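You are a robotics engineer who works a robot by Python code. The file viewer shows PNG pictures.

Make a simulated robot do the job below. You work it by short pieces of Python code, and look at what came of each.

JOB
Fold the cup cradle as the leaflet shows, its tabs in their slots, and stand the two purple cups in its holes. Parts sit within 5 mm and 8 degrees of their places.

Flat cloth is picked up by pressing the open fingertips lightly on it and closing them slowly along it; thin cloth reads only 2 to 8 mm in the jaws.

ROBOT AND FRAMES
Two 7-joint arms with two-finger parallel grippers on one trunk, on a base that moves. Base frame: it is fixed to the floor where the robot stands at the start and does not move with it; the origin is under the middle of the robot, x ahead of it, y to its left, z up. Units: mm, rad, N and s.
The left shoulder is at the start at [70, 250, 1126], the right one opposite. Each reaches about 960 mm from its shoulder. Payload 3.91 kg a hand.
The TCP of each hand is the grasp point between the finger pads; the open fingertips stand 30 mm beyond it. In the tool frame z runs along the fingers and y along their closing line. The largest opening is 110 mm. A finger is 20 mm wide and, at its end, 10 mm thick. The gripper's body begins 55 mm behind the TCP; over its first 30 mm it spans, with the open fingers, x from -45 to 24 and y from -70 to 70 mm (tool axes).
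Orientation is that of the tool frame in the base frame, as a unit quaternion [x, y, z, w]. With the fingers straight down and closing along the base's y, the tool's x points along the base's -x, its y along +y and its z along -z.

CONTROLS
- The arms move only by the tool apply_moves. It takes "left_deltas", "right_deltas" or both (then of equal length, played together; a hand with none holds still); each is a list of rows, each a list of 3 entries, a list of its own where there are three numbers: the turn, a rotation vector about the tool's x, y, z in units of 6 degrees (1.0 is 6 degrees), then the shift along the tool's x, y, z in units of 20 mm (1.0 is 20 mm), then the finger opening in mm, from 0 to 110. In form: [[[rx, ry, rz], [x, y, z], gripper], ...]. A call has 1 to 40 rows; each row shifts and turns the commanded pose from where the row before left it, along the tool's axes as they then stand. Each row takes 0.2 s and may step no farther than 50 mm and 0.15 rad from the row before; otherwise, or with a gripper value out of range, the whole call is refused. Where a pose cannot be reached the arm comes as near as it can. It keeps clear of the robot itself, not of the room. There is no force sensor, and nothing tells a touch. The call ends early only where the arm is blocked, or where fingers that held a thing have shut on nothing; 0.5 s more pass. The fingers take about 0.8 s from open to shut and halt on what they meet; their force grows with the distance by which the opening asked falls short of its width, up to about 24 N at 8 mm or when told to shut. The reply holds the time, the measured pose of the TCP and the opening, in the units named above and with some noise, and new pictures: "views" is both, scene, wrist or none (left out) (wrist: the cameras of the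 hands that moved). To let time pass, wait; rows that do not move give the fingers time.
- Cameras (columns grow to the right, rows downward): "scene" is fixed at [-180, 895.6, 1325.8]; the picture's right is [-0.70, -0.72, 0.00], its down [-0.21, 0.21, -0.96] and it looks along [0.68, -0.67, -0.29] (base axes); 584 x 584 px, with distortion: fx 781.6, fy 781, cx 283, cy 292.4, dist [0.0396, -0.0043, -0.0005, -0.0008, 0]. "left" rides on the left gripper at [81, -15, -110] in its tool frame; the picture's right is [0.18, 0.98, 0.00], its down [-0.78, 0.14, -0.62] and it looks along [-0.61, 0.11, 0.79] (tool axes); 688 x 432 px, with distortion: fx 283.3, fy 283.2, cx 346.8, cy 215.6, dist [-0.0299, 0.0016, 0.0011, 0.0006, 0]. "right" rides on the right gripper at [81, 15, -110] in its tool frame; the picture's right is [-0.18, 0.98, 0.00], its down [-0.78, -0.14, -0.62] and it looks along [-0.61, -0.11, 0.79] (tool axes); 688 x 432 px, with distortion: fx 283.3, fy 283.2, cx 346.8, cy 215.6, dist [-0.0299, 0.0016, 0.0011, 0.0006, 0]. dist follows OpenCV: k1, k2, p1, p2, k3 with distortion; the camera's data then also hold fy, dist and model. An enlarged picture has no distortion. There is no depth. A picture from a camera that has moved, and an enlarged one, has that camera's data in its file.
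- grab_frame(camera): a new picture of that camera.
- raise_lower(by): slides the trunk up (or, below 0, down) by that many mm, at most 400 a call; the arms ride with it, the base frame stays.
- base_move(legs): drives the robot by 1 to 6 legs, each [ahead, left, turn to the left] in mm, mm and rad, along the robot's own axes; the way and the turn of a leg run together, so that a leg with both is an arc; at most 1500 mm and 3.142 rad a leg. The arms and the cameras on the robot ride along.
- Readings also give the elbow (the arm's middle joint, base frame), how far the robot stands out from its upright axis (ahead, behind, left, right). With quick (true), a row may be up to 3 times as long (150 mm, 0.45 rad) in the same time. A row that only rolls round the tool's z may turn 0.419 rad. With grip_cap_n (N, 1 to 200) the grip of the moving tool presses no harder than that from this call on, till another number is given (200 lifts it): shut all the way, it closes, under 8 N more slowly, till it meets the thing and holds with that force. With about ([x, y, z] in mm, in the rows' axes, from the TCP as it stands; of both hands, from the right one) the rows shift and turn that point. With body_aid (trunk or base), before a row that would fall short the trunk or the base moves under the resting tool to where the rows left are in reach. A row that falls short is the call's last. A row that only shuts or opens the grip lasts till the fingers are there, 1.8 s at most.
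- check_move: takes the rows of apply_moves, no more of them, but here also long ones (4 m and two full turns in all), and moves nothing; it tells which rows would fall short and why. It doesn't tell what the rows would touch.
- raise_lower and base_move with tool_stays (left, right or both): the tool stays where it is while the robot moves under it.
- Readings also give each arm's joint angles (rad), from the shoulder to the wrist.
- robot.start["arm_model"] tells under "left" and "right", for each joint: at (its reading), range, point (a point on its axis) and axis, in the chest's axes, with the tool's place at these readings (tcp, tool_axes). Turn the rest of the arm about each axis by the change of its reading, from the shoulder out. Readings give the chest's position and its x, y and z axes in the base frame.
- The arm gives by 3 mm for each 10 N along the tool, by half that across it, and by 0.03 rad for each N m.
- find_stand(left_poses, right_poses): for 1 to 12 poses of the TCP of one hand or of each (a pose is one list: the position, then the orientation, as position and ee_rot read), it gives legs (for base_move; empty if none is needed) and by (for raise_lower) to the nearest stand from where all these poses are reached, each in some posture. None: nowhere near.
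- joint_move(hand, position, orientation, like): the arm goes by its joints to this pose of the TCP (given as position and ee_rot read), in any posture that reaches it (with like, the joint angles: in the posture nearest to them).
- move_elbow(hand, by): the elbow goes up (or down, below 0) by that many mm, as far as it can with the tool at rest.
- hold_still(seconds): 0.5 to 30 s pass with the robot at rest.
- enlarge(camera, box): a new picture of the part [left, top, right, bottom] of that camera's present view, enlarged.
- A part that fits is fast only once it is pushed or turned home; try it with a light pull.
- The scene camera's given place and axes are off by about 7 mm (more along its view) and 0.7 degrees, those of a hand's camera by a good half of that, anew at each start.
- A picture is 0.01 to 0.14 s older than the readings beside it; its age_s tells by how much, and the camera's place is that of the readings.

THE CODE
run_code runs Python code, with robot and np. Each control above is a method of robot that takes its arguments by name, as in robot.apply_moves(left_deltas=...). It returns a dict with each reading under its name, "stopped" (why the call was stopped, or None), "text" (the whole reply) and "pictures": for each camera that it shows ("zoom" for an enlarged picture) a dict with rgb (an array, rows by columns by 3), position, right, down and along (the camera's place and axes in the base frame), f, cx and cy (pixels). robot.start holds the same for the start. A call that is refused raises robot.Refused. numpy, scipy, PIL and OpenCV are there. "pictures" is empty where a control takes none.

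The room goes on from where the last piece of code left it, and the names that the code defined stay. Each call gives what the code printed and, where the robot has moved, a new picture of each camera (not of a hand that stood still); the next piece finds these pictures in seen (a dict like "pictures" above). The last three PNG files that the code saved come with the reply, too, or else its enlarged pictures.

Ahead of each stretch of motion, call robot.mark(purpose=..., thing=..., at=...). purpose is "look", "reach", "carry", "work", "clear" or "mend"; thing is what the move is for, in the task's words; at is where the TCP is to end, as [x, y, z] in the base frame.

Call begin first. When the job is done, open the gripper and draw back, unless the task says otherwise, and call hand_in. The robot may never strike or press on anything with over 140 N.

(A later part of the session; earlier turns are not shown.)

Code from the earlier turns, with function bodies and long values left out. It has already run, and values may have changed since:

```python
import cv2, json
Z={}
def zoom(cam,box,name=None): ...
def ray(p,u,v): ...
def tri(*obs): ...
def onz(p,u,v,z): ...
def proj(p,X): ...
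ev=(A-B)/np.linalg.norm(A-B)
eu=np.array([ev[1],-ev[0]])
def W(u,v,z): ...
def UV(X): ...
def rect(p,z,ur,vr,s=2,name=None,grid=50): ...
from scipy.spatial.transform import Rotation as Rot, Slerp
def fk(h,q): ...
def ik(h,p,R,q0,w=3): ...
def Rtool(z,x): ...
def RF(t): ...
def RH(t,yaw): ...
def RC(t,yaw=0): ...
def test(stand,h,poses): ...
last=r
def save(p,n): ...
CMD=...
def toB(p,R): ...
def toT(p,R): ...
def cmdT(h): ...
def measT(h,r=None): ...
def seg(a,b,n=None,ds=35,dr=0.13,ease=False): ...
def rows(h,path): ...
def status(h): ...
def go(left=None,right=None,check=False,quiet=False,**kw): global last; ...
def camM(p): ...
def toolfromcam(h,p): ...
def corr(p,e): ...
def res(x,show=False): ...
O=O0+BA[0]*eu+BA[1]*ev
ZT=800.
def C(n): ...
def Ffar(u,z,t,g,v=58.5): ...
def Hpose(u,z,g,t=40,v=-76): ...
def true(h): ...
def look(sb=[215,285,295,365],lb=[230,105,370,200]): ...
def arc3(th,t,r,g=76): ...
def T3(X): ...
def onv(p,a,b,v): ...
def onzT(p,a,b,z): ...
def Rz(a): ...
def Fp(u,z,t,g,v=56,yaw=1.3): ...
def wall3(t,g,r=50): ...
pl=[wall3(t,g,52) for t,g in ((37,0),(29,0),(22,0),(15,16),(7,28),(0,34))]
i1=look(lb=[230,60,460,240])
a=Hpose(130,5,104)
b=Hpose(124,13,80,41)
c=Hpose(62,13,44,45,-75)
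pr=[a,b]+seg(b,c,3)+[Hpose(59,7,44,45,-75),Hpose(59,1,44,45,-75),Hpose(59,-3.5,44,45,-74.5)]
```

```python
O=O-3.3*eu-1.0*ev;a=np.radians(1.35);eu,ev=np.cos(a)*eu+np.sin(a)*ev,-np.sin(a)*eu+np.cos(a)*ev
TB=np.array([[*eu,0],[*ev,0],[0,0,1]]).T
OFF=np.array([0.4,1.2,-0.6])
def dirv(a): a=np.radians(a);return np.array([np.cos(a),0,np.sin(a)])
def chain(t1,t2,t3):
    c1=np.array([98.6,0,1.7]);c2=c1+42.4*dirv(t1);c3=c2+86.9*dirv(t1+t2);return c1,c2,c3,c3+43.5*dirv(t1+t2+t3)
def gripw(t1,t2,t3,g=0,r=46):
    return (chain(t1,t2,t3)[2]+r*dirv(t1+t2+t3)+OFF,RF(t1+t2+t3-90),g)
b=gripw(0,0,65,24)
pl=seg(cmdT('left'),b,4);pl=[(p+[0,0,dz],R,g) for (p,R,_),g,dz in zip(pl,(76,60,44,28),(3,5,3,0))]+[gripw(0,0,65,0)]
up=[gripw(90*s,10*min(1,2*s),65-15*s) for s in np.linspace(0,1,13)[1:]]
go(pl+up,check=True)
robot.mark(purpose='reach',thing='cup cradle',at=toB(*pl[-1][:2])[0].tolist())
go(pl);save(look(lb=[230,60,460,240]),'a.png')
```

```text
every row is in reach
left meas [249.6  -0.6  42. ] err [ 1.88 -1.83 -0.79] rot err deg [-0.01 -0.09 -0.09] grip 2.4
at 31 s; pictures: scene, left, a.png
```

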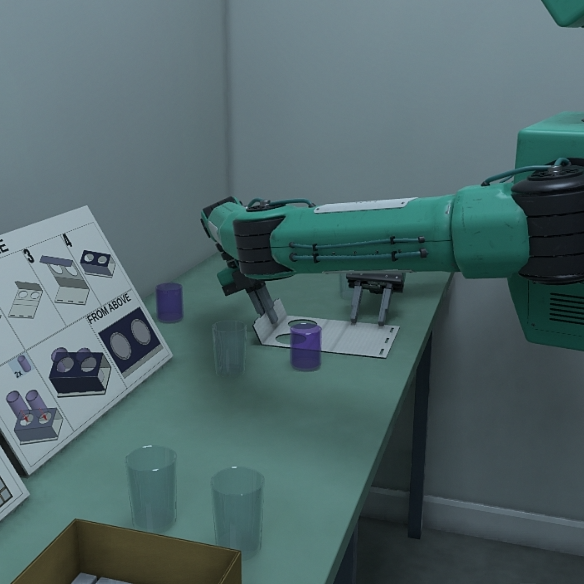

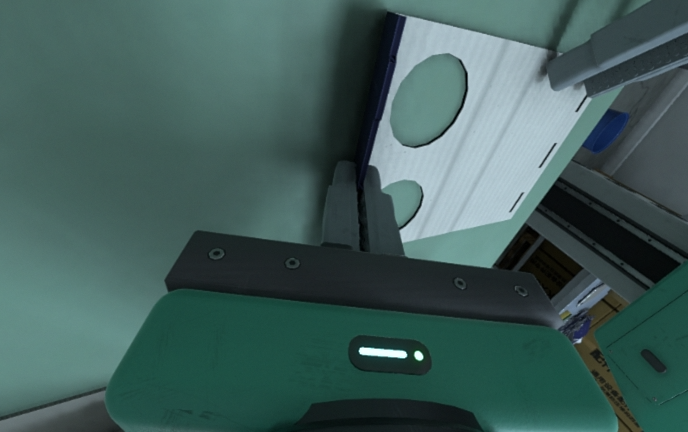

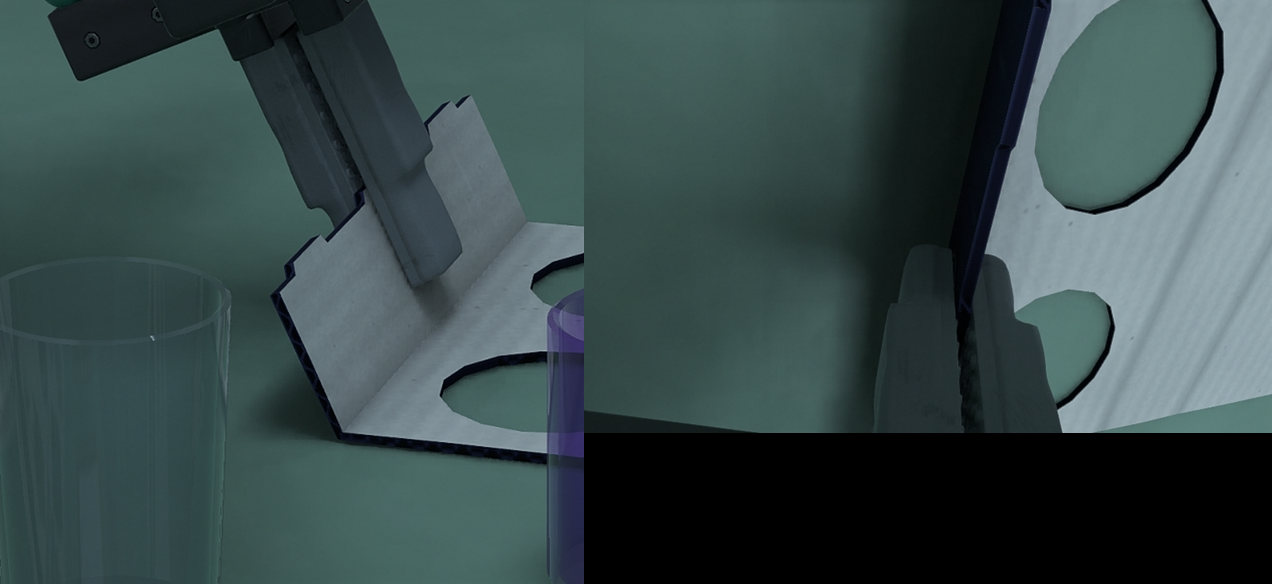

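```python
robot.mark(purpose='work',thing='cup cradle',at=toB(*up[-1][:2])[0].tolist())
go(up);save(look(sb=[270,225,420,375],lb=[230,0,560,240]),'a.png');print(last['text'])
```

```text
left meas [ 42.9   0.7 151.7] err [-1.15 -0.53 -0.38] rot err deg [-0.01  0.27  0.18] grip 2.4
t: 34.3
left_position: [691.7, -186.3, 951.7]
left_ee_rot: [0.749, -0.437, 0.251, -0.43]
left_grip_width: 2.4
left_joint angles: [1.909, -0.246, -1.97, 2.035, -2.129, 1.831, 0.932]
left_elbow: [618.9, 38.7, 1246.9]
right_position: [751.9, -256.3, 830.4]
right_ee_rot: [0.475, 0.789, 0.201, -0.333]
right_grip_width: 43.2
right_joint angles: [0.955, 1.068, -1.26, 1.979, -1.232, 1.004, -1.105]
right_elbow: [662.3, -710.3, 1009.4]
left joints allow a turn about the tool's z of: [1.222, -2.094]
trunk travel left (down, up): [-561.0, 379.0]
robot x, y, heading: [245.4, -222.4, 0.308]
stands out: [555.0, 290.0, 320.0, 673.0]
chest position: [250.1, -224.3, 1126.4]
chest axes: [[0.9513, 0.3081, -0.0025], [-0.3081, 0.9513, 0.0021], [0.0031, -0.0013, 1.0]]
at 34 s; pictures: scene, left, a.png
```

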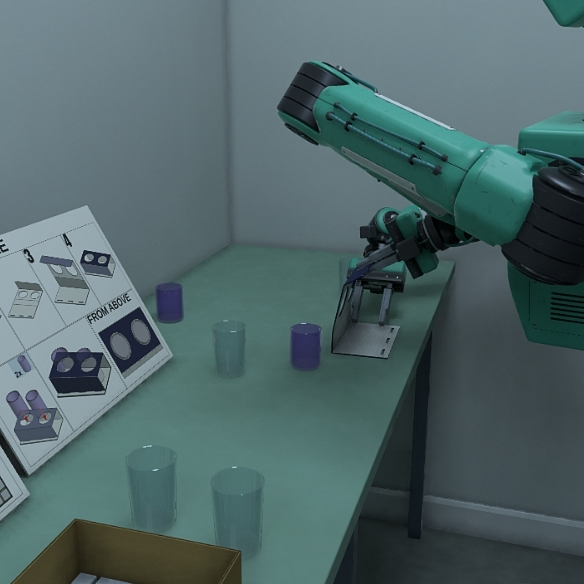

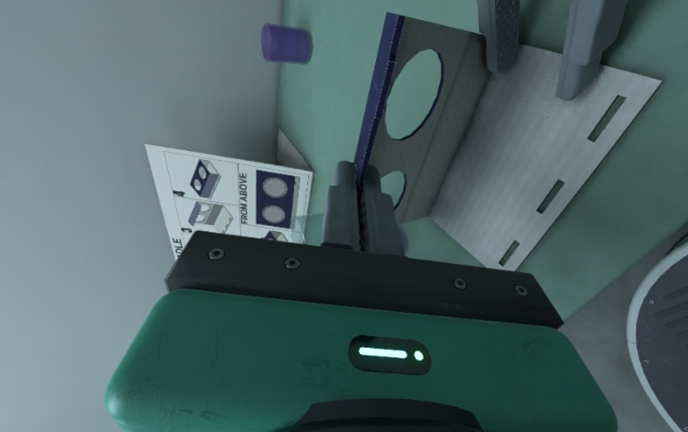

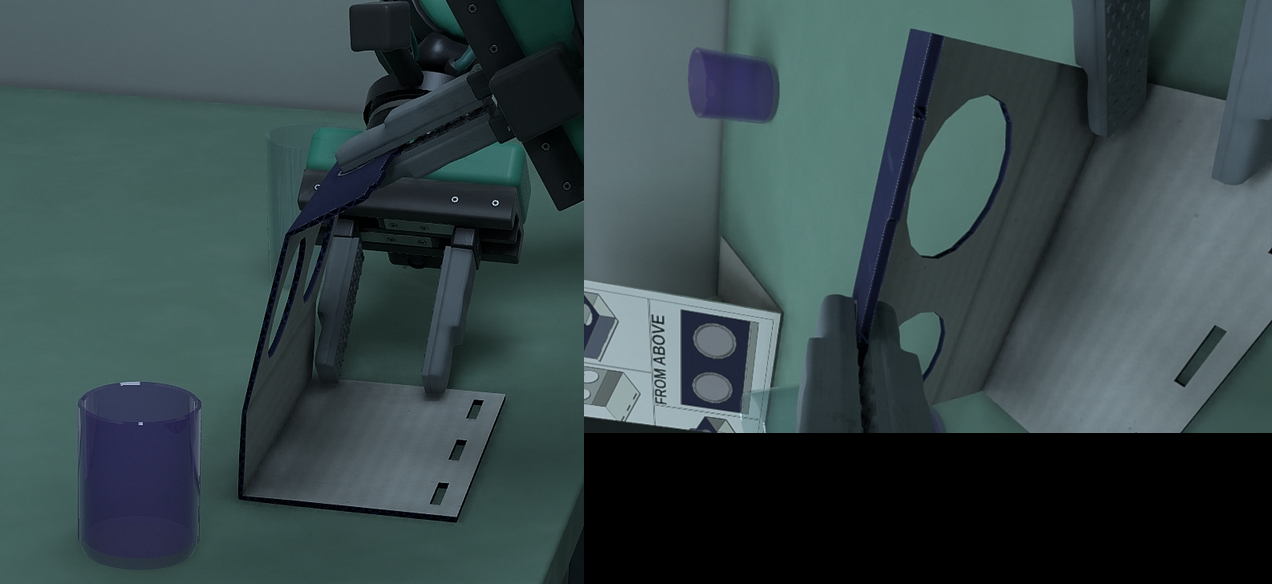

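```python
Z['Sup']=Z['S'];Z['Lup']=Z['L']
pl=[gripw(90-48*s,10-8*s,50+13*s) for s in np.linspace(0,1,7)[1:]]+[gripw(42,2,63,76)]
robot.mark(purpose='work',thing='cup cradle',at=toB(*pl[-1][:2])[0].tolist())
go(pl);save(look(sb=[250,225,410,385],lb=[230,0,560,240]),'a.png');print(last['left_joint angles'])
```

```text
left meas [178.2  -1.8 135.4] err [-1.38 -3.04  1.57] rot err deg [-0.18  0.24 -0.02] grip 76.4
[1.74, 0.11, -1.784, 1.639, -1.71, 1.408, 0.176]
at 36 s; pictures: scene, left, a.png
```

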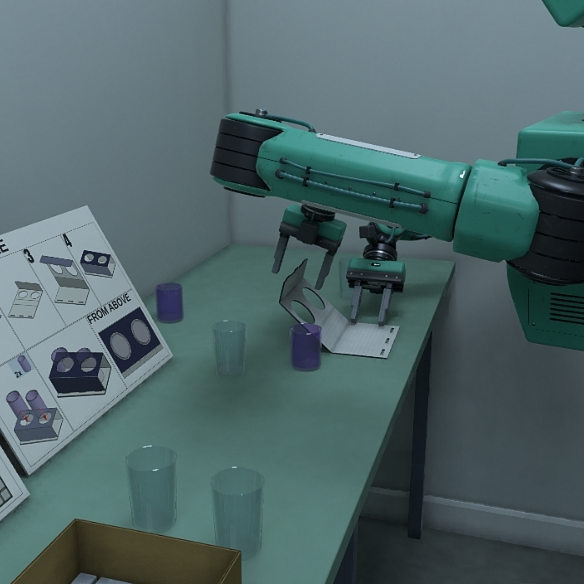

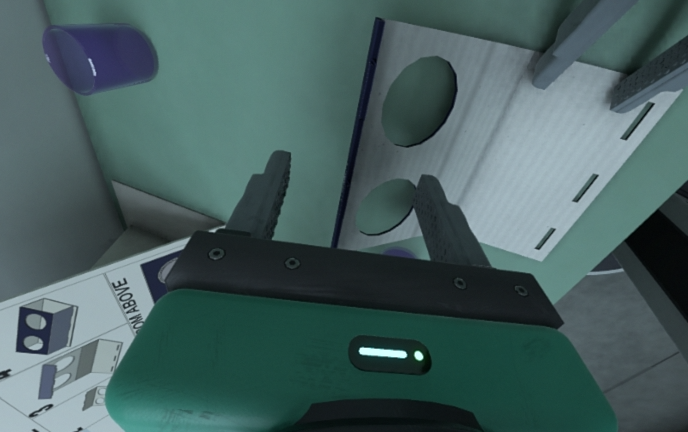

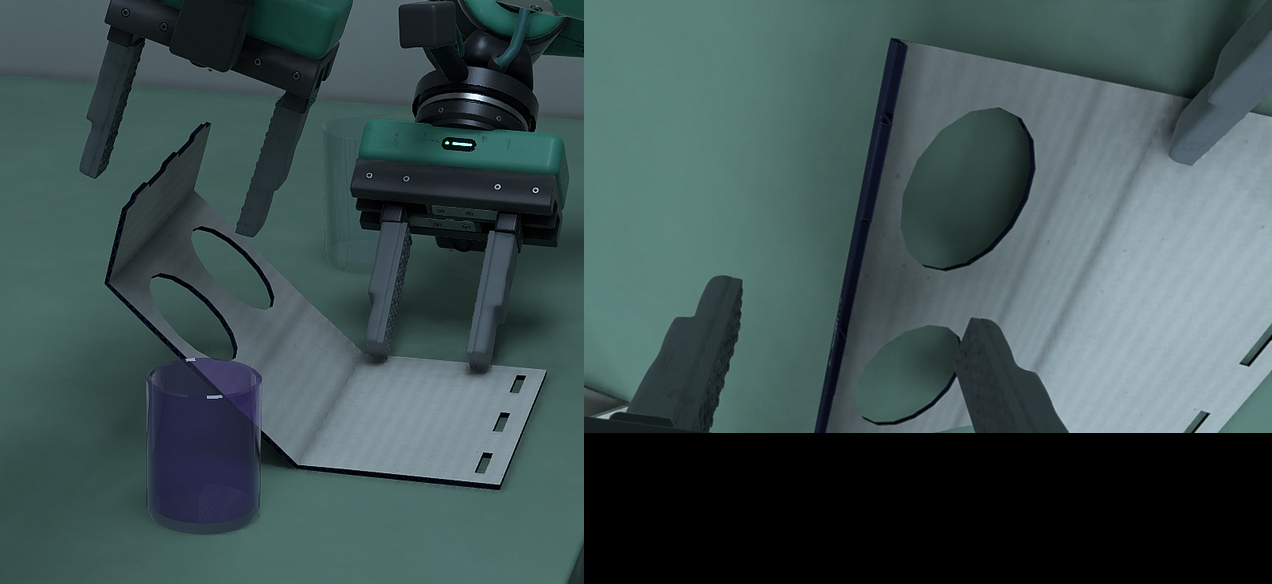

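```python
def FF(u,z,t,g):
    p,R,g=Ffar(u,z,t,g,0.);return (p+OFF,R,g)
def push(t1,t2,t,g=76,s=55):
    P=chain(t1,t2,0)[1]+s*dirv(t1+t2)+2.3*dirv(t1+t2-90);return FF(P[0],P[2],t,g)
pl=[FF(221,100,11,76),FF(213,78,5,76),FF(203,62,0,76),FF(192,63,0,76),FF(173,78,0,76),FF(152,89,0,76),FF(132,95,0,76),FF(114,97,0,76)]
pl+=[push(77,27,2),push(81,36,5),push(85,45,8),push(87,55,12),push(88,66,16)]
print(np.array([p[0] for p in pl]).round())
hc=cmdT('right');hc=hc[0]+[0,0,6]+hc[1]@[86,15,-121]
print([int(np.linalg.norm(p+R@[86,-15,-121]-hc)) for p,R,g in pl])
go(pl,check=True)
robot.mark(purpose='work',thing='cup cradle',at=toB(*pl[-1][:2])[0].tolist())
go(pl);save(look(sb=[315,265,425,375],lb=[230,0,560,240]),'a.png');print(last['left_joint angles'],last['right_grip_width'])
```

```text
[[178.   1. 122.]
 [173.   1. 104.]
 [165.   1.  91.]
 [154.   1.  92.]
 [135.   1. 107.]
 [114.   1. 118.]
 [ 94.   1. 124.]
 [ 76.   1. 126.]
 [ 58.   1. 125.]
 [ 42.   1. 120.]
 [ 27.   1. 111.]
 [ 16.   1. 101.]
 [  7.   1.  88.]]
[119, 117, 115, 105, 96, 87, 82, 77, 75, 76, 80, 87, 96]
every row is in reach
left meas [ 6.1 -0.4 88.7] err [-1.14 -1.55  0.68] rot err deg [ 0.02 -0.14 -0.24] grip 76.9
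[1.728, -0.042, -1.829, 1.955, -1.758, 1.433, 0.644] 43.1
at 39 s; pictures: scene, left, a.png
```

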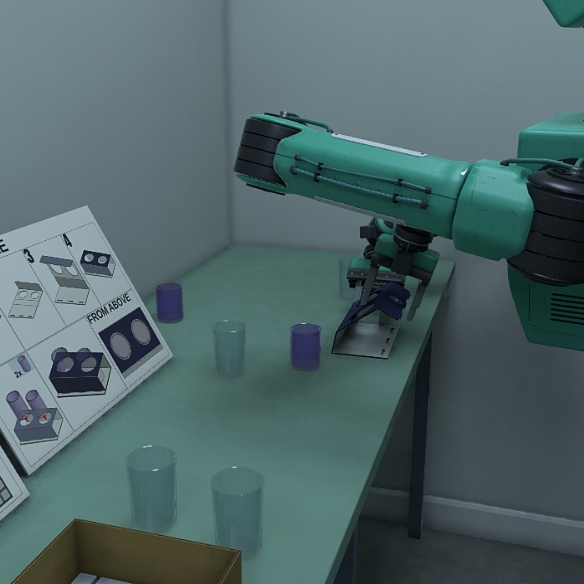

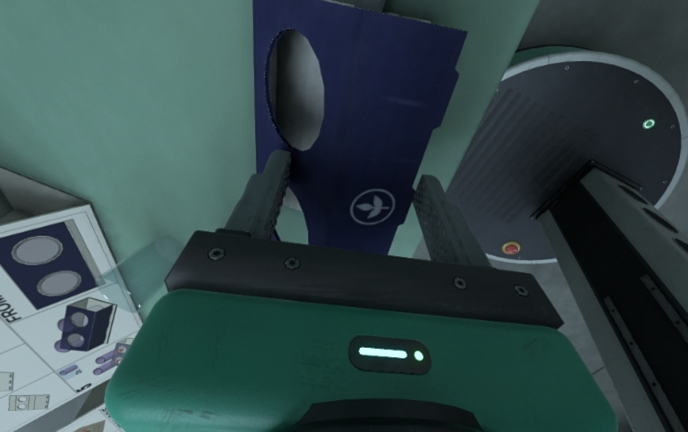

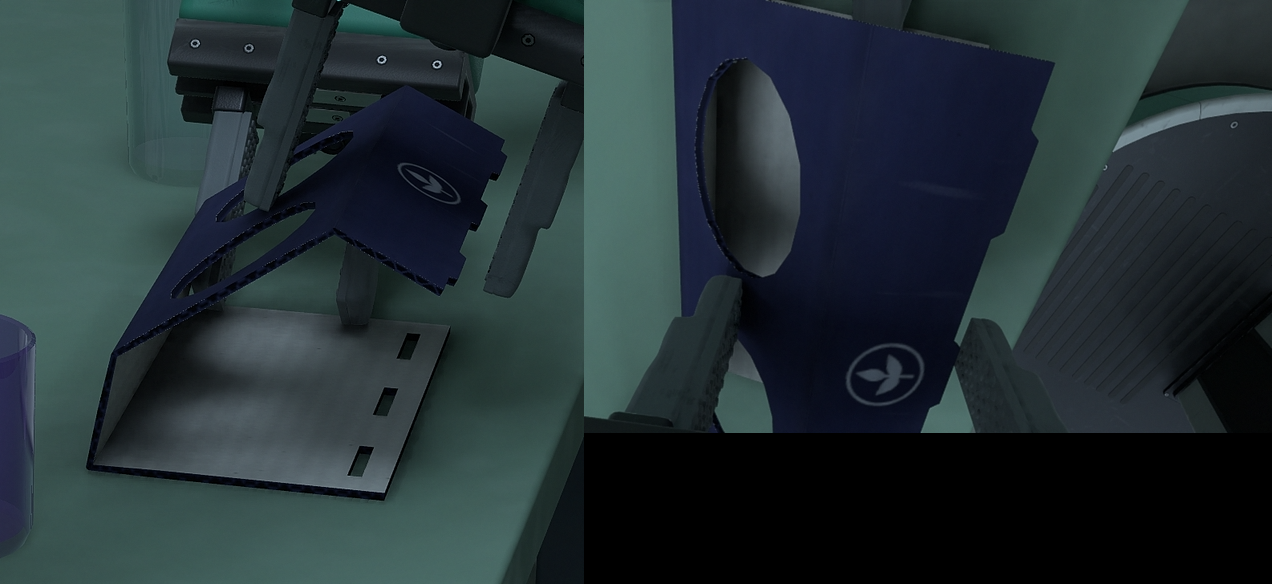

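```python
def prof(pts,v=83.3,n='S'):
    X=np.array([onv(C(n),a,b,v) for a,b in pts]);d=np.diff(X,axis=0)
    print(X[:,[0,2]].tolist(),'ang',(np.degrees(np.arctan2(d[:,2],d[:,0]))%360).round(1),'len',np.linalg.norm(d,axis=1).round(1))
prof([(385,496),(91,466),(114,354),(335,232),(441,292)])
print('corners',onzT(C('S'),385,492,3.6),onzT(C('S'),450,325,3.6),'before',onzT(C('S10'),445,419,3.6),onzT(C('S10'),546,191,3.6),onzT(C('Sup'),457,516,3.6),onzT(C('Sup'),505,394,3.6))
prof([(267,209),(485,291)],9)
t,R=true('left');print(t+R@[0,-38,30],t+R@[0,38,30])
save(zoom('right',[200,0,600,260],'R'),'a.png');save(zoom('scene',[320,285,410,375],'S11'),'b.png')
```

```text
[[-1.6, 2.8], [97.7, 2.4], [90.6, 43.3], [18.1, 93.0], [-17.1, 75.8]] ang [359.8  99.8 145.6 206. ] len [99.3 41.5 87.9 39.2]
corners [-1.4 81.8  3.6] [  0.9 -84.1   3.6] before [ 1.5 81.5  3.6] [  0.7 -84.4   3.6] [-1.  81.4  3.6] [  1.  -84.1   3.6]
[[53.7, 73.7], [-22.4, 51.1]] ang [196.5] len [79.4]
left cam-tcp [ 6.3 -1.1 91. ] minus cmd [-1.  -2.3  3. ]
[51.09708676 -1.23061029 72.67121942] [-21.95744641  -0.96208266  51.71977372]
at 39 s; pictures: a.png, b.png
```

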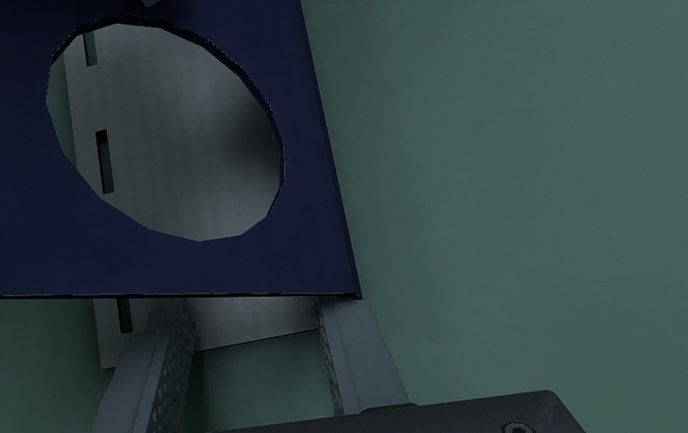

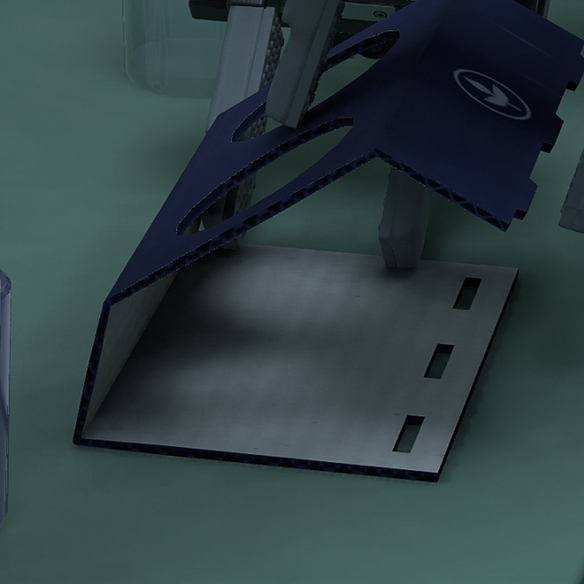

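```python
a=np.radians(0.8);O=O-0.2*eu-1.2*ev;eu,ev=np.cos(a)*eu+np.sin(a)*ev,-np.sin(a)*eu+np.cos(a)*ev
TB=np.array([[*eu,0],[*ev,0],[0,0,1]]).T
OFF=np.array([0.4,1.8,-1.6])
def corner(t1,t2,t3,b,s=49.3,extra=0):
    c1,c2,c3,tp=chain(t1,t2,t3);ph=t1+t2+t3
    Pf=c2+s*dirv(t1+t2)+2.3*dirv(t1+t2-90);Pn=c3+b*dirv(ph)+2.3*dirv(ph-90);d=Pf-Pn
    return FF(Pf[0],Pf[2],np.degrees(np.arctan2(d[2],d[0])),np.linalg.norm(d)+extra)
def show(pl):
    for p,R,g in pl: print(p.round(1),round(np.degrees(np.arctan2(R[0,2],-R[2,2])),1),round(g,1),(p+R@[0,-g/2,30]).round(1),(p+R@[0,g/2,30]).round(1))
pl=[push(96,57,15,76,49.3),push(93,68,14,72,49.3),corner(90,78,60,28,extra=8),corner(90,78,60,28,extra=4),corner(90,78,60,28),corner(90,80,70,27.5),corner(90,82,79,27)]
show([cmdT('left')]+pl)
robot.mark(purpose='work',thing='cup cradle',at=toB(*pl[-1][:2])[0].tolist())
go(pl)
SB=[325,285,415,375];LB=[230,0,560,240]
save(look(SB,LB),'a.png')
```

```text
[ 7.5  2.3 88. ] 16.0 76 [52.3  1.7 69.7] [-20.8   2.7  48.7]
[ 7.2  1.8 85.8] 15.0 76 [51.7  1.8 66.7] [-21.7   1.8  47. ]
[ 8.7  1.8 81.1] 14.0 72 [50.9  1.8 60.7] [-18.9   1.8  43.2]
[11.6  1.8 76.4] 13.4 67.3 [51.3  1.8 55. ] [-14.2   1.8  39.5]
[13.5  1.8 76.9] 13.4 63.3 [51.3  1.8 55. ] [-10.3   1.8  40.4]
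[15.5  1.8 77.3] 13.4 59.3 [51.3  1.8 55. ] [-6.4  1.8 41.3]
[14.5  1.8 72.5] 19.1 56.3 [50.8  1.8 53.3] [-2.3  1.8 34.9]
[13.9  1.8 68.1] 24.2 53.2 [50.5  1.8 51.6] [ 2.   1.8 29.8]
left meas [11.6  0.1 69. ] err [-2.32 -1.68  0.91] rot err deg [-0.02  0.06 -0.25] grip 53.5
at 41 s; pictures: scene, left, a.png
```

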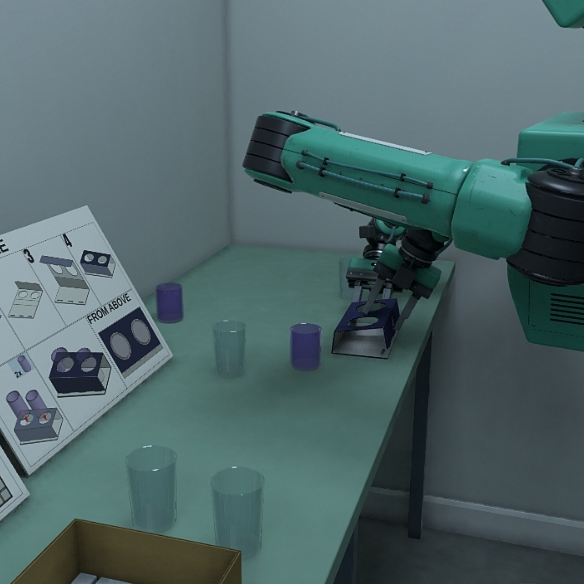

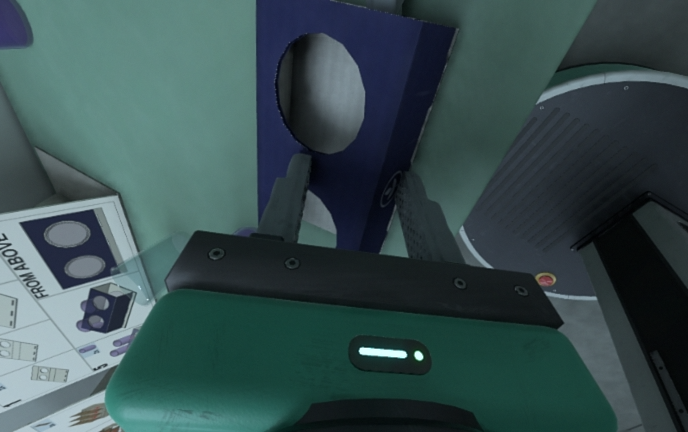

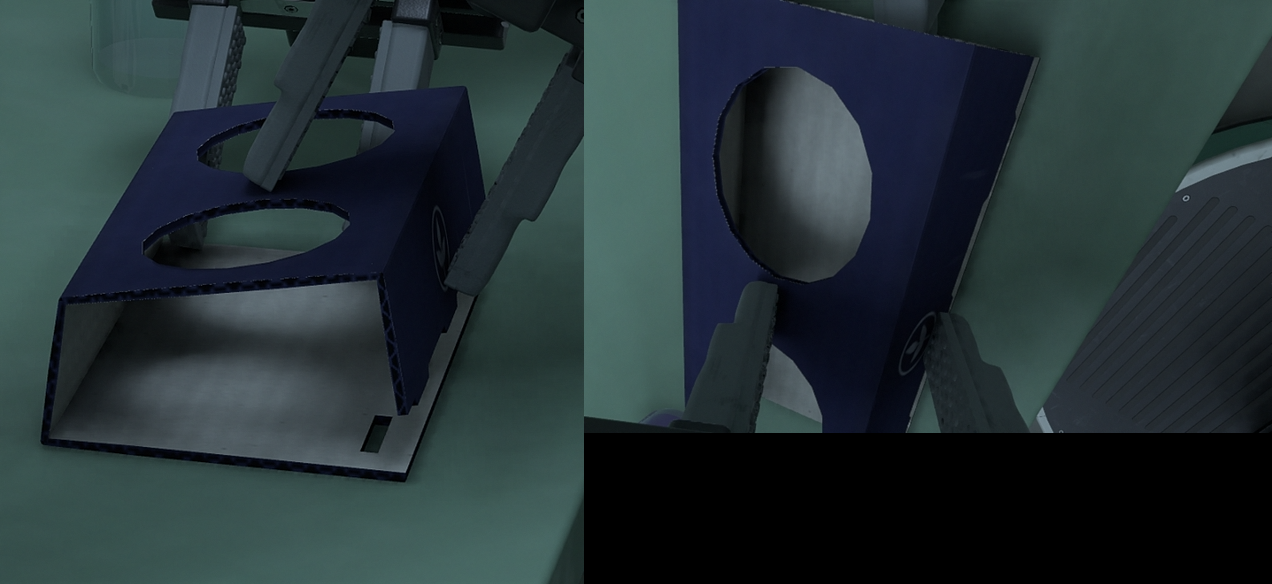

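```python
prof([(405,477),(46,442),(63,299),(381,275),(403,415)])
prof([(270,191),(447,283)],9.5)
print(onzT(C('S'),361,451,3.6),onzT(C('S'),378,452,3.6),onzT(C('S'),405,473,3.6))
t,R=true('left');print(t+R@[0,-26.7,30],t+R@[0,26.7,30])
def bright(im,g=0.55): return (255*(im/255.)**g).astype(np.uint8)
save(bright(zoom('scene',[370,325,410,365],'S12')['rgb']),'a.png')
```

```text
[[0.2, 2.1], [99.2, 1.8], [95.2, 44.2], [8.8, 59.4], [1.4, 20.0]] ang [359.8  95.4 170.  259.4] len [99.  42.6 87.7 40.1]
[[51.1, 54.5], [0.0, 31.6]] ang [204.1] len [56.]
[13.9 71.6  3.6] [ 9.3 71.1  3.6] [ 0.1 84.1  3.6]
left cam-tcp [12.4  0.8 69.4] minus cmd [-1.5 -1.   1.3]
[49.02818968  0.49670348 52.86512057] [ 0.27504605  0.70465045 31.07870865]
at 41 s; pictures: a.png
```

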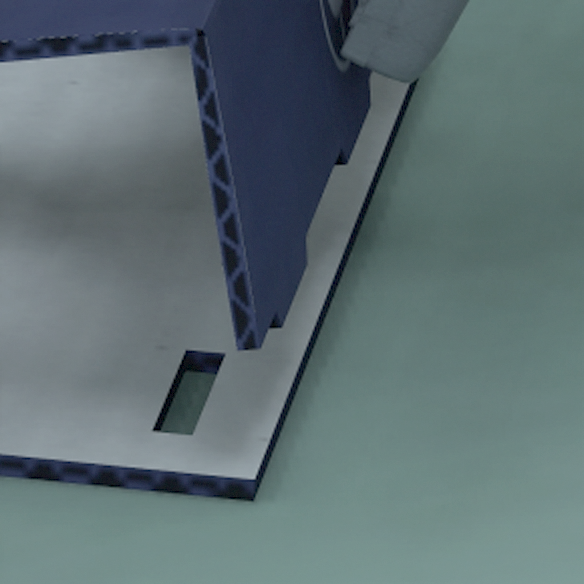

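```python
def rigid(c,st0,st1):
    a=chain(*st0)[2];b=chain(*st1)[2];d=(st1[0]+st1[1])-(st0[0]+st0[1])
    Q=Rot.from_euler('y',-d,degrees=True).as_matrix();return (b+Q@(c[0]-a),Q@c[1],c[2])
c=cmdT('left');s0=(95.4,74.6,89.4)
pl=[rigid(c,s0,x) for x in ((92.5,80,89.4),(90,85,89.4),(88,89.3,89.4))]
show([c]+pl)
robot.mark(purpose='work',thing='cup cradle',at=toB(*pl[-1][:2])[0].tolist())
go(pl)
save(look(SB,LB),'a.png');save(bright(zoom('scene',[370,325,410,365],'S12')['rgb']),'b.png')
```

```text
[13.9  1.8 68.1] 24.2 53.2 [50.5  1.8 51.6] [ 2.   1.8 29.8]
[15.1  1.8 64.7] 26.7 53.2 [52.3  1.8 49.9] [ 4.8  1.8 25.9]
[16.1  1.8 61.2] 29.2 53.2 [54.   1.8 48. ] [ 7.6  1.8 22. ]
[17.   1.8 57.8] 31.5 53.2 [55.3  1.8 46.1] [10.   1.8 18.3]
left meas [15.7 -0.6 60.3] err [-1.29 -2.43  2.5 ] rot err deg [ 0.19  0.25 -0.36] grip 53.5
at 42 s; pictures: scene, left, a.png, b.png
```

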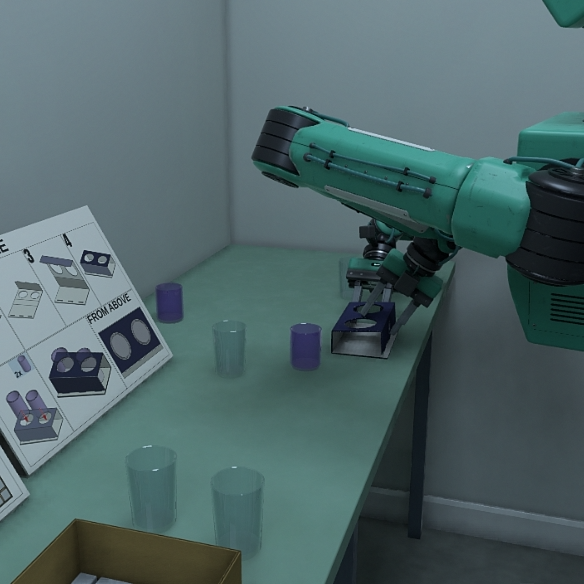

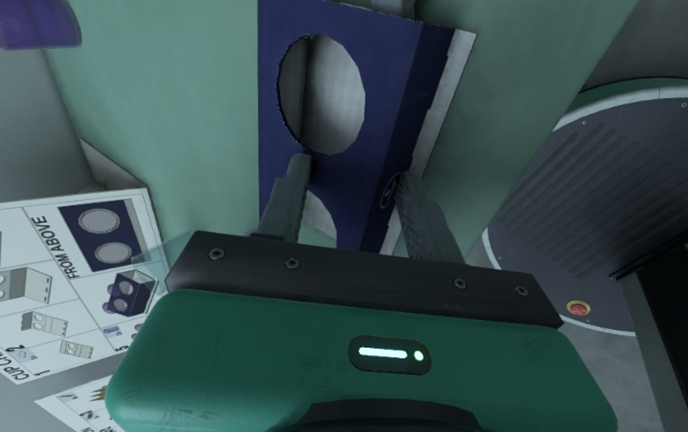

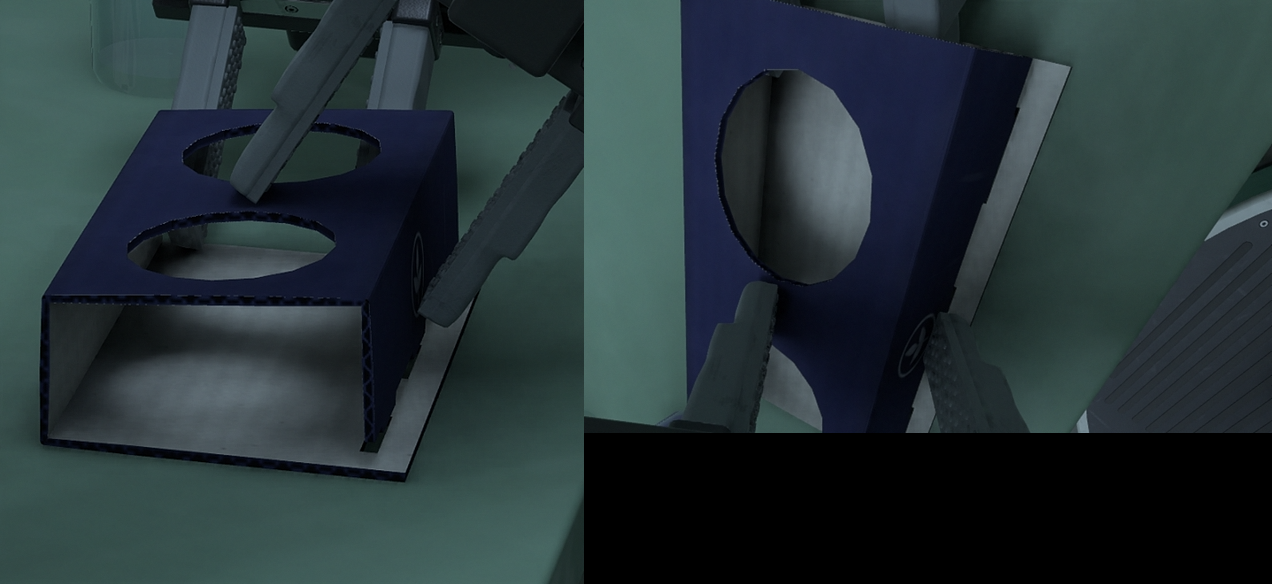

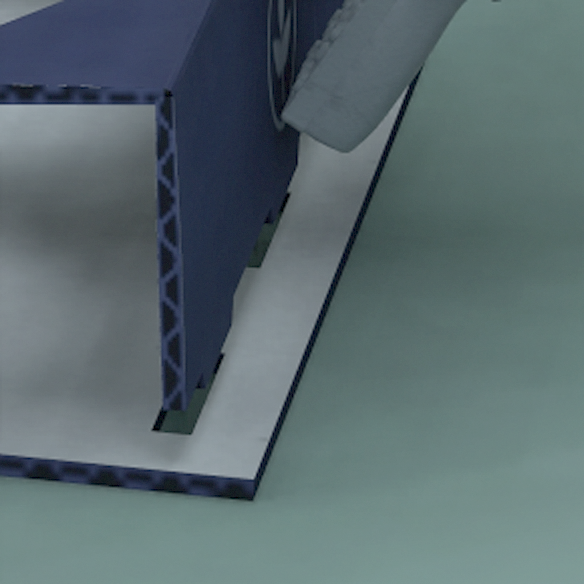

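```python
prof([(405,477),(46,442),(45,298),(366,301),(370,441)])
prof([(165,97),(175,409)],n='S12')
print('tab outer corner',onv(C('S12'),205,388,68.8),'slot',onzT(C('S12'),152,431,3.6),onzT(C('S12'),191,434,3.6),'corner',onzT(C('S12'),254,480,3.6))
```

```text
[[0.2, 2.1], [99.2, 1.8], [100.2, 44.0], [12.5, 51.6], [10.0, 11.5]] ang [359.8  88.6 175.  266.4] len [99.  42.2 88.  40.2]
[[12.6, 51.2], [10.0, 11.5]] ang [266.3] len [39.8]
tab outer corner [ 8.4 68.8  8.7] slot [14.2 71.6  3.6] [ 9.6 71.4  3.6] corner [ 0.1 83.9  3.6]
at 42 s; pictures: none, as the robot has not moved
```

```python
c=cmdT('left');s0=(88.6,86.4,91.3)
pl=[rigid(c,s0,x) for x in ((88.7,88,91.3),(89,89.5,91.3),(90.4,90.6,91.3))]
show([c]+pl)
robot.mark(purpose='work',thing='cup cradle',at=toB(*pl[-1][:2])[0].tolist())
go(pl)
save(look(SB,LB),'a.png');save(bright(zoom('scene',[370,325,410,365],'S12')['rgb']),'b.png')
```

```text
[17.   1.8 57.8] 31.5 53.2 [55.3  1.8 46.1] [10.   1.8 18.3]
[16.5  1.8 55.3] 33.2 53.2 [55.2  1.8 44.8] [10.7  1.8 15.7]
[16.   1.8 52.7] 35.0 53.2 [55.   1.8 43.4] [11.4  1.8 12.9]
[14.7  1.8 49.1] 37.5 53.2 [54.   1.8 41.5] [11.8  1.8  9.1]
left meas [11.7 -0.4 51.6] err [-3.   -2.18  2.5 ] rot err deg [ 0.   -0.23 -0.21] grip 54.2
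at 43 s; pictures: scene, left, a.png, b.png
```

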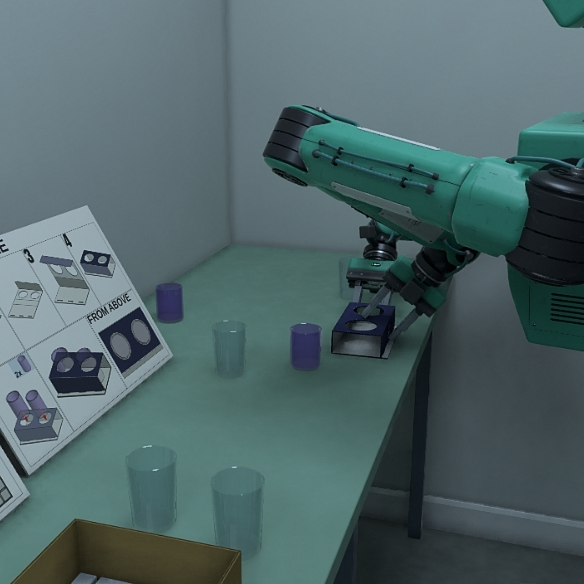

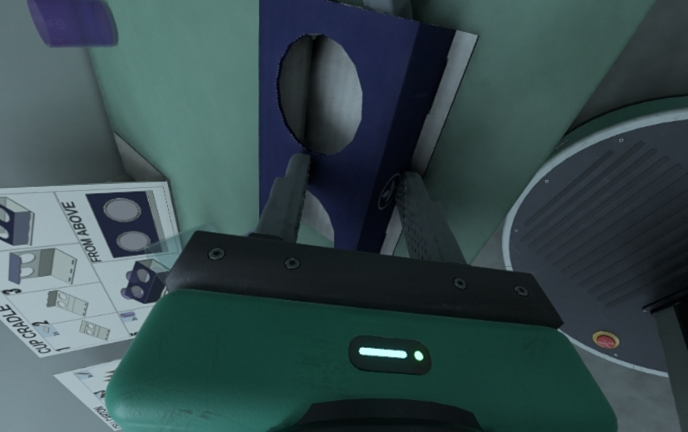

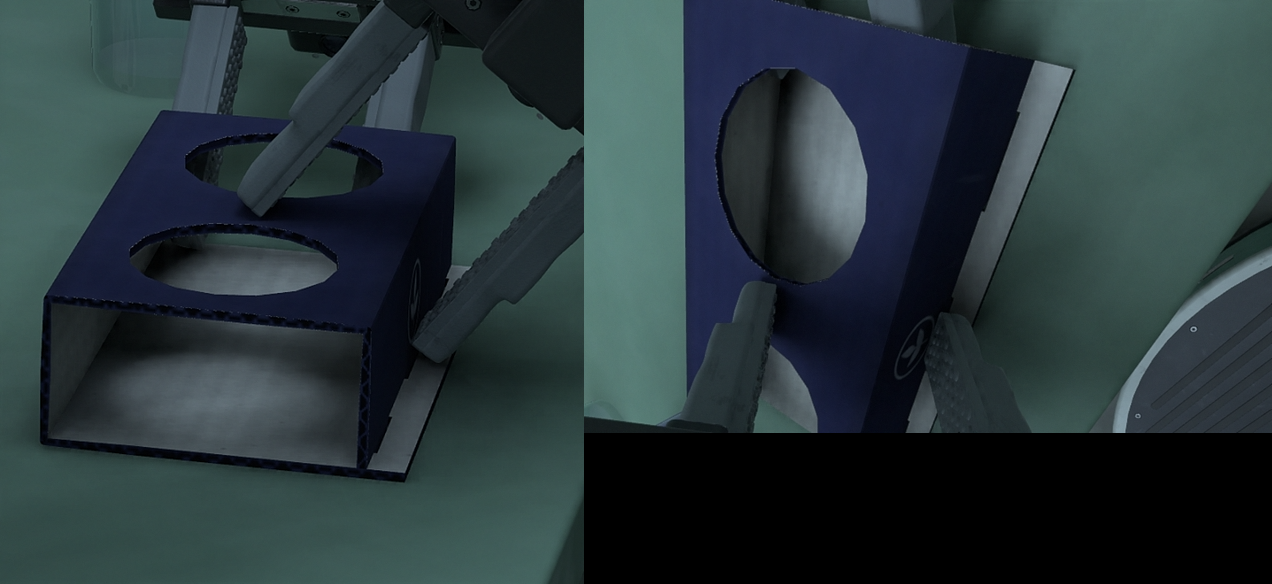

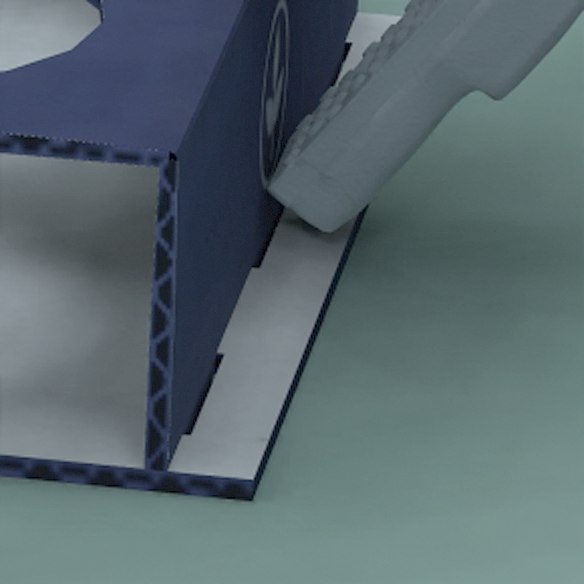

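```python
def FC(u,z,t,g): return Ffar(u,z,t,g,1.8)
pl=[FC(54,40,33,53.2),FC(54,38,30,53.2),FC(54,37,28,53.2)]
robot.mark(purpose='work',thing='cup cradle',at=toB(*pl[-1][:2])[0].tolist())
go(pl);i1=np.hstack([zoom('scene',SB,'S')['rgb'],bright(zoom('scene',[370,325,410,365],'S12')['rgb'])])
pl=[FC(54,41,28,53.2),FC(54,45,28,53.2),FC(54,49,28,53.2)]
go(pl);i2=np.hstack([zoom('scene',SB,'S')['rgb'],bright(zoom('scene',[370,325,410,365],'S12')['rgb'])])
save(i1,'a.png');save(i2,'b.png')
```

```text
left meas [13.6  0.3 56.8] err [-2.88 -1.53  5.8 ] rot err deg [-0.08 -1.5  -0.19] grip 54.2
STOPPED stopped in row 3 (left hand): the held thing left the tool; the commanded pose is now the measured one
left meas [15.8 -0.2 58.9] err [-0.62 -2.03 -4.1 ] rot err deg [-0.11 -0.1   0.04] grip 52.9
at 45 s; pictures: scene, left, a.png, b.png
```

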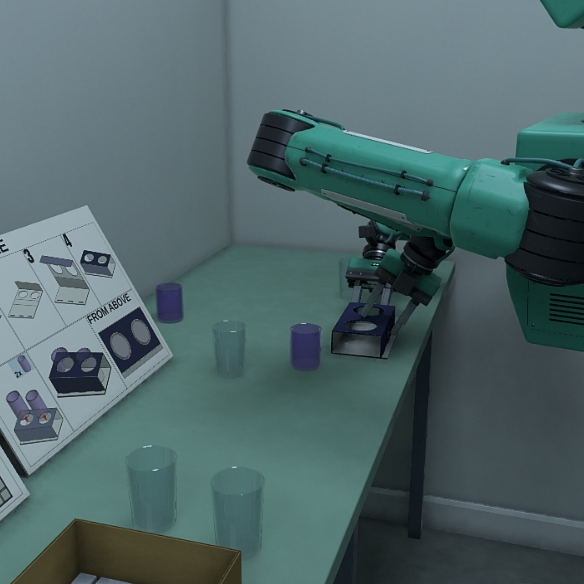

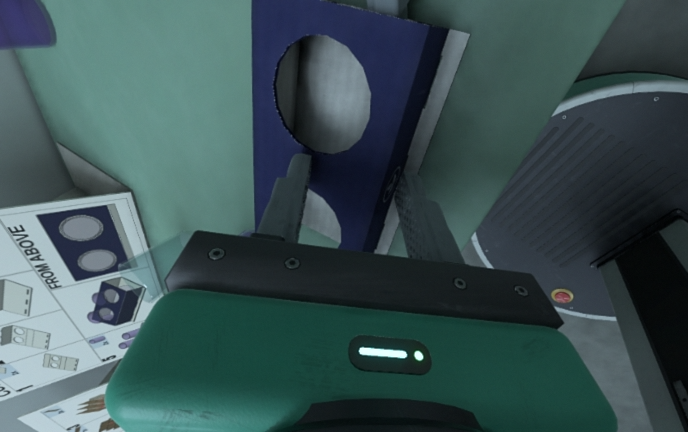

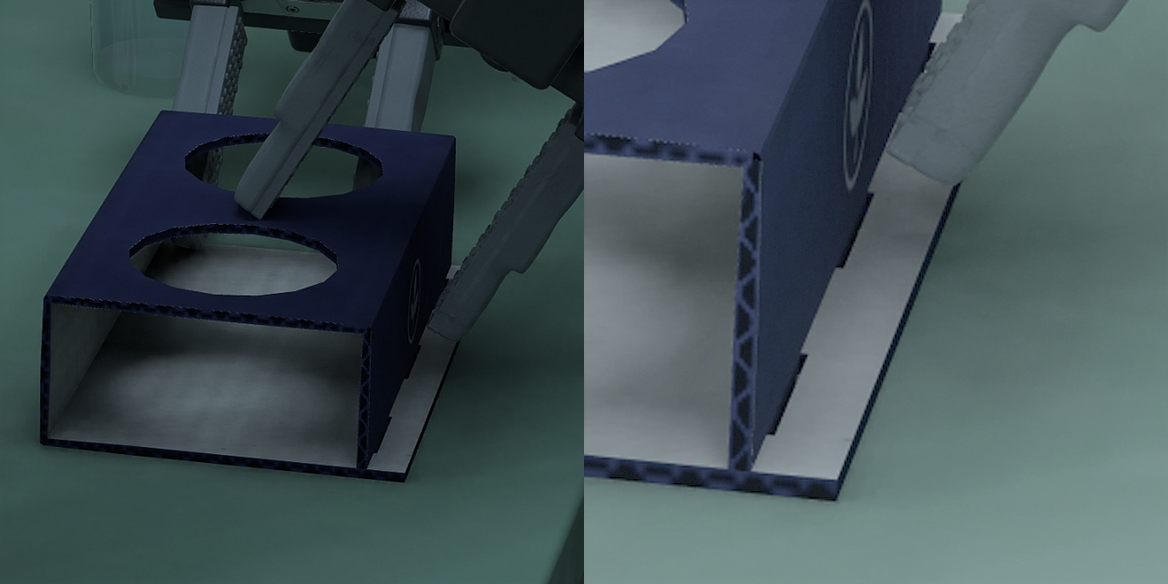

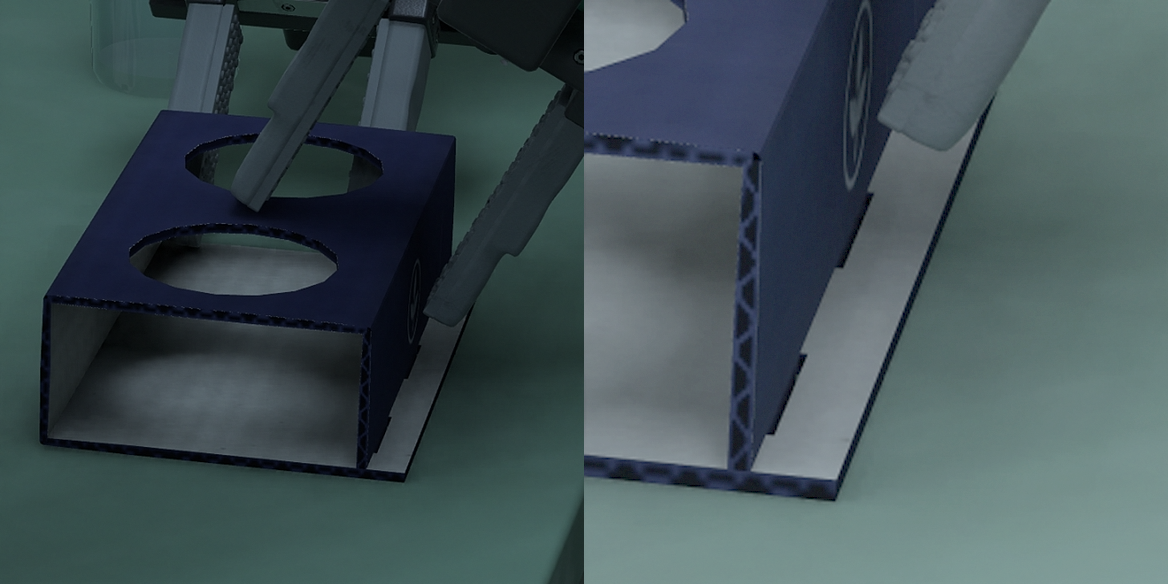

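```python
print(last['text'])
status('right');true('right');true('left')
Z['Slatched']=Z['S'];Z['Slatched2']=Z['S12']
prof([(405,477),(46,442),(48,298),(368,332),(362,468)])
for h,g in (('left',53.2),('right',44.)):
    CMD[h]=(np.array(last[h+'_position'],float),Rot.from_quat(last[h+'_ee_rot']).as_matrix(),g)
zoom('scene',[275,315,337,377],'Sc1');zoom('scene',[140,272,200,332],'Sc2')
def circ(im,p,u,v,z,r,col=(255,255,0)):
    a=np.linspace(0,2*np.pi,48);X=np.array([W(u+r*np.cos(t),v+r*np.sin(t),z+ZT) for t in a])
    for q in proj(p,X): cv2.circle(im,(int(round(q[0])),int(round(q[1]))),1,col,-1)
print(onzT(C('S1'),246,392,1),onzT(C('S2'),236,415,1))
for z in (64,66,68,70): print(z,onzT(C('S1'),246,272,z),onzT(C('L1'),501,243,z),onzT(C('R1'),558,230,z),'|',onzT(C('S2'),224,168,z),onzT(C('Lup'),697-584,82,z))
save(np.hstack([bright(Z['Sc1']['rgb']),bright(Z['Sc2']['rgb'])]),'a.png')
```

```text
t: 45.2
left_position: [668.8, -201.3, 858.9]
left_ee_rot: [0.841, -0.484, 0.122, -0.21]
left_grip_width: 52.9
left_joint angles: [1.74, -0.131, -1.948, 1.969, -1.937, 1.48, 0.805]
left_elbow: [629.2, 87.4, 1183.3]
right_position: [754.8, -256.0, 830.5]
right_ee_rot: [0.475, 0.788, 0.202, -0.335]
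right_grip_width: 43.8
right_joint angles: [0.955, 1.068, -1.255, 1.979, -1.229, 1.005, -1.105]
right_elbow: [660.2, -709.2, 1007.9]
left joints allow a turn about the tool's z of: [3.84, -2.443]
trunk travel left (down, up): [-560.0, 380.0]
robot x, y, heading: [245.5, -222.4, 0.308]
stands out: [557.0, 290.0, 315.0, 673.0]
chest position: [250.6, -224.2, 1124.1]
chest axes: [[0.9514, 0.3081, -0.0035], [-0.3081, 0.9514, 0.0019], [0.0039, -0.0007, 1.0]]
stopped in row 3 (left hand): the held thing left the tool; the commanded pose is now the measured one
right meas [ 62.8 -90.7  30.5] err [ 3.6  -1.96  5.72] rot err deg [ 1.07 -0.05 -0.11] grip 43.8
right cam-tcp [ 61.6 -89.1  30.1] minus cmd [ 2.4 -0.4  5.4]
left cam-tcp [15.4  0.2 61.4] minus cmd [-1.1 -1.6 -1.6]
[[0.2, 2.1], [99.2, 1.8], [99.4, 44.1], [11.7, 42.8], [11.9, 3.5]] ang [359.8  89.7 180.8 270.3] len [99.  42.3 87.7 39.3]
[131.  149.7   1. ] [453.4 -16.5   1. ]
64 [134.5 137.4  64. ] [129.7 149.8  64. ] [137.2 152.8  64. ] | [458.8 -28.7  64. ] [471.6  -7.8  64. ]
66 [133.2 142.7  66. ] [129.1 150.8  66. ] [134.8 152.2  66. ] | [456.2 -22.8  66. ] [465.2  -8.6  66. ]
68 [131.9 147.9  68. ] [128.6 151.8  68. ] [132.3 151.6  68. ] | [453.5 -16.8  68. ] [458.9  -9.5  68. ]
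70 [130.6 153.2  70. ] [128.1 152.9  70. ] [129.9 150.9  70. ] | [450.8 -10.9  70. ] [452.6 -10.4  70. ]
at 45 s; pictures: a.png
```

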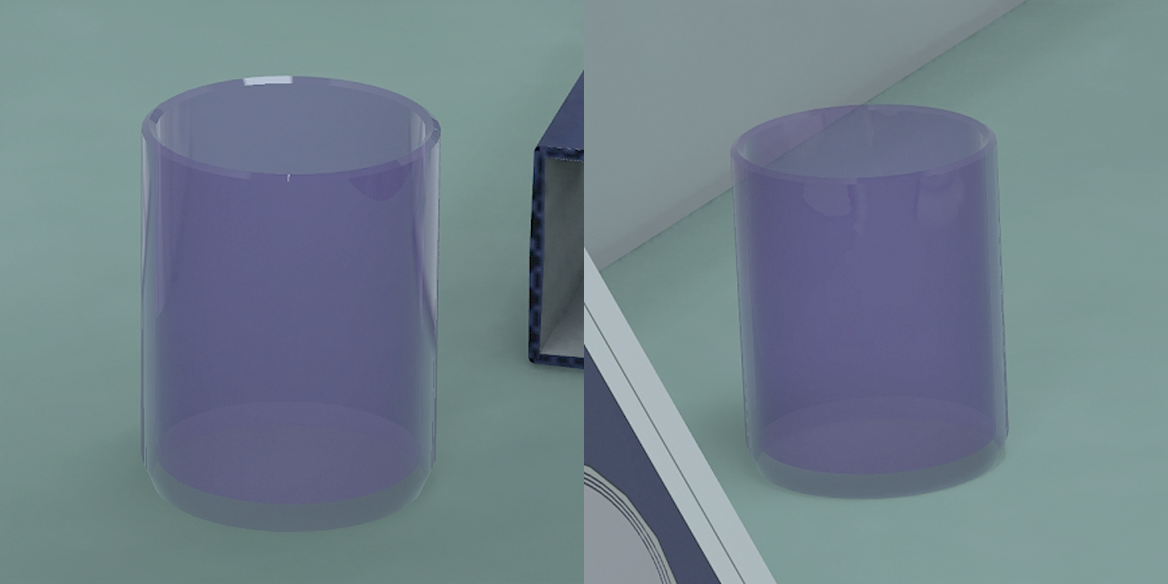

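```python
cl=cmdT('left');cr=cmdT('right')
RR=RH(30,45)
def Rcup(u,v,ztop,R,g): return (np.array([u,v,ztop-6.])-R@[0,0,20],R,g)
pl=[(cl[0]+[-2,0,8],cl[1],60),(cl[0]+[-3,2,26],RF(25),70),(cl[0]+[3,10,48],RF(21),80)]
pr=[(cr[0]+[0,-5,4],cr[1],44),(cr[0]+[0,-18,14],cr[1],44),(cr[0]+[0,-34,34],cr[1],44)]
a=(np.array([70,-128,105.]),RH(41,4),60);b=(np.array([105,-122,135.]),RH(38,9),70)
pr2=[a,b]+seg(b,Rcup(452,-12,69+42,RR,80),10,ease=True)
pl2=seg(pl[-1],(np.array([130,152,122.]),RF(0),80),8,ease=True);pl2=[(p+[0,0,dz],R,g) for (p,R,g),dz in zip(pl2,(12,18,20,18,14,9,4,0))]
go(pl+pl2,pr+pr2,check=True)
```

```text
every row is in reach
at 45 s; pictures: scene
```

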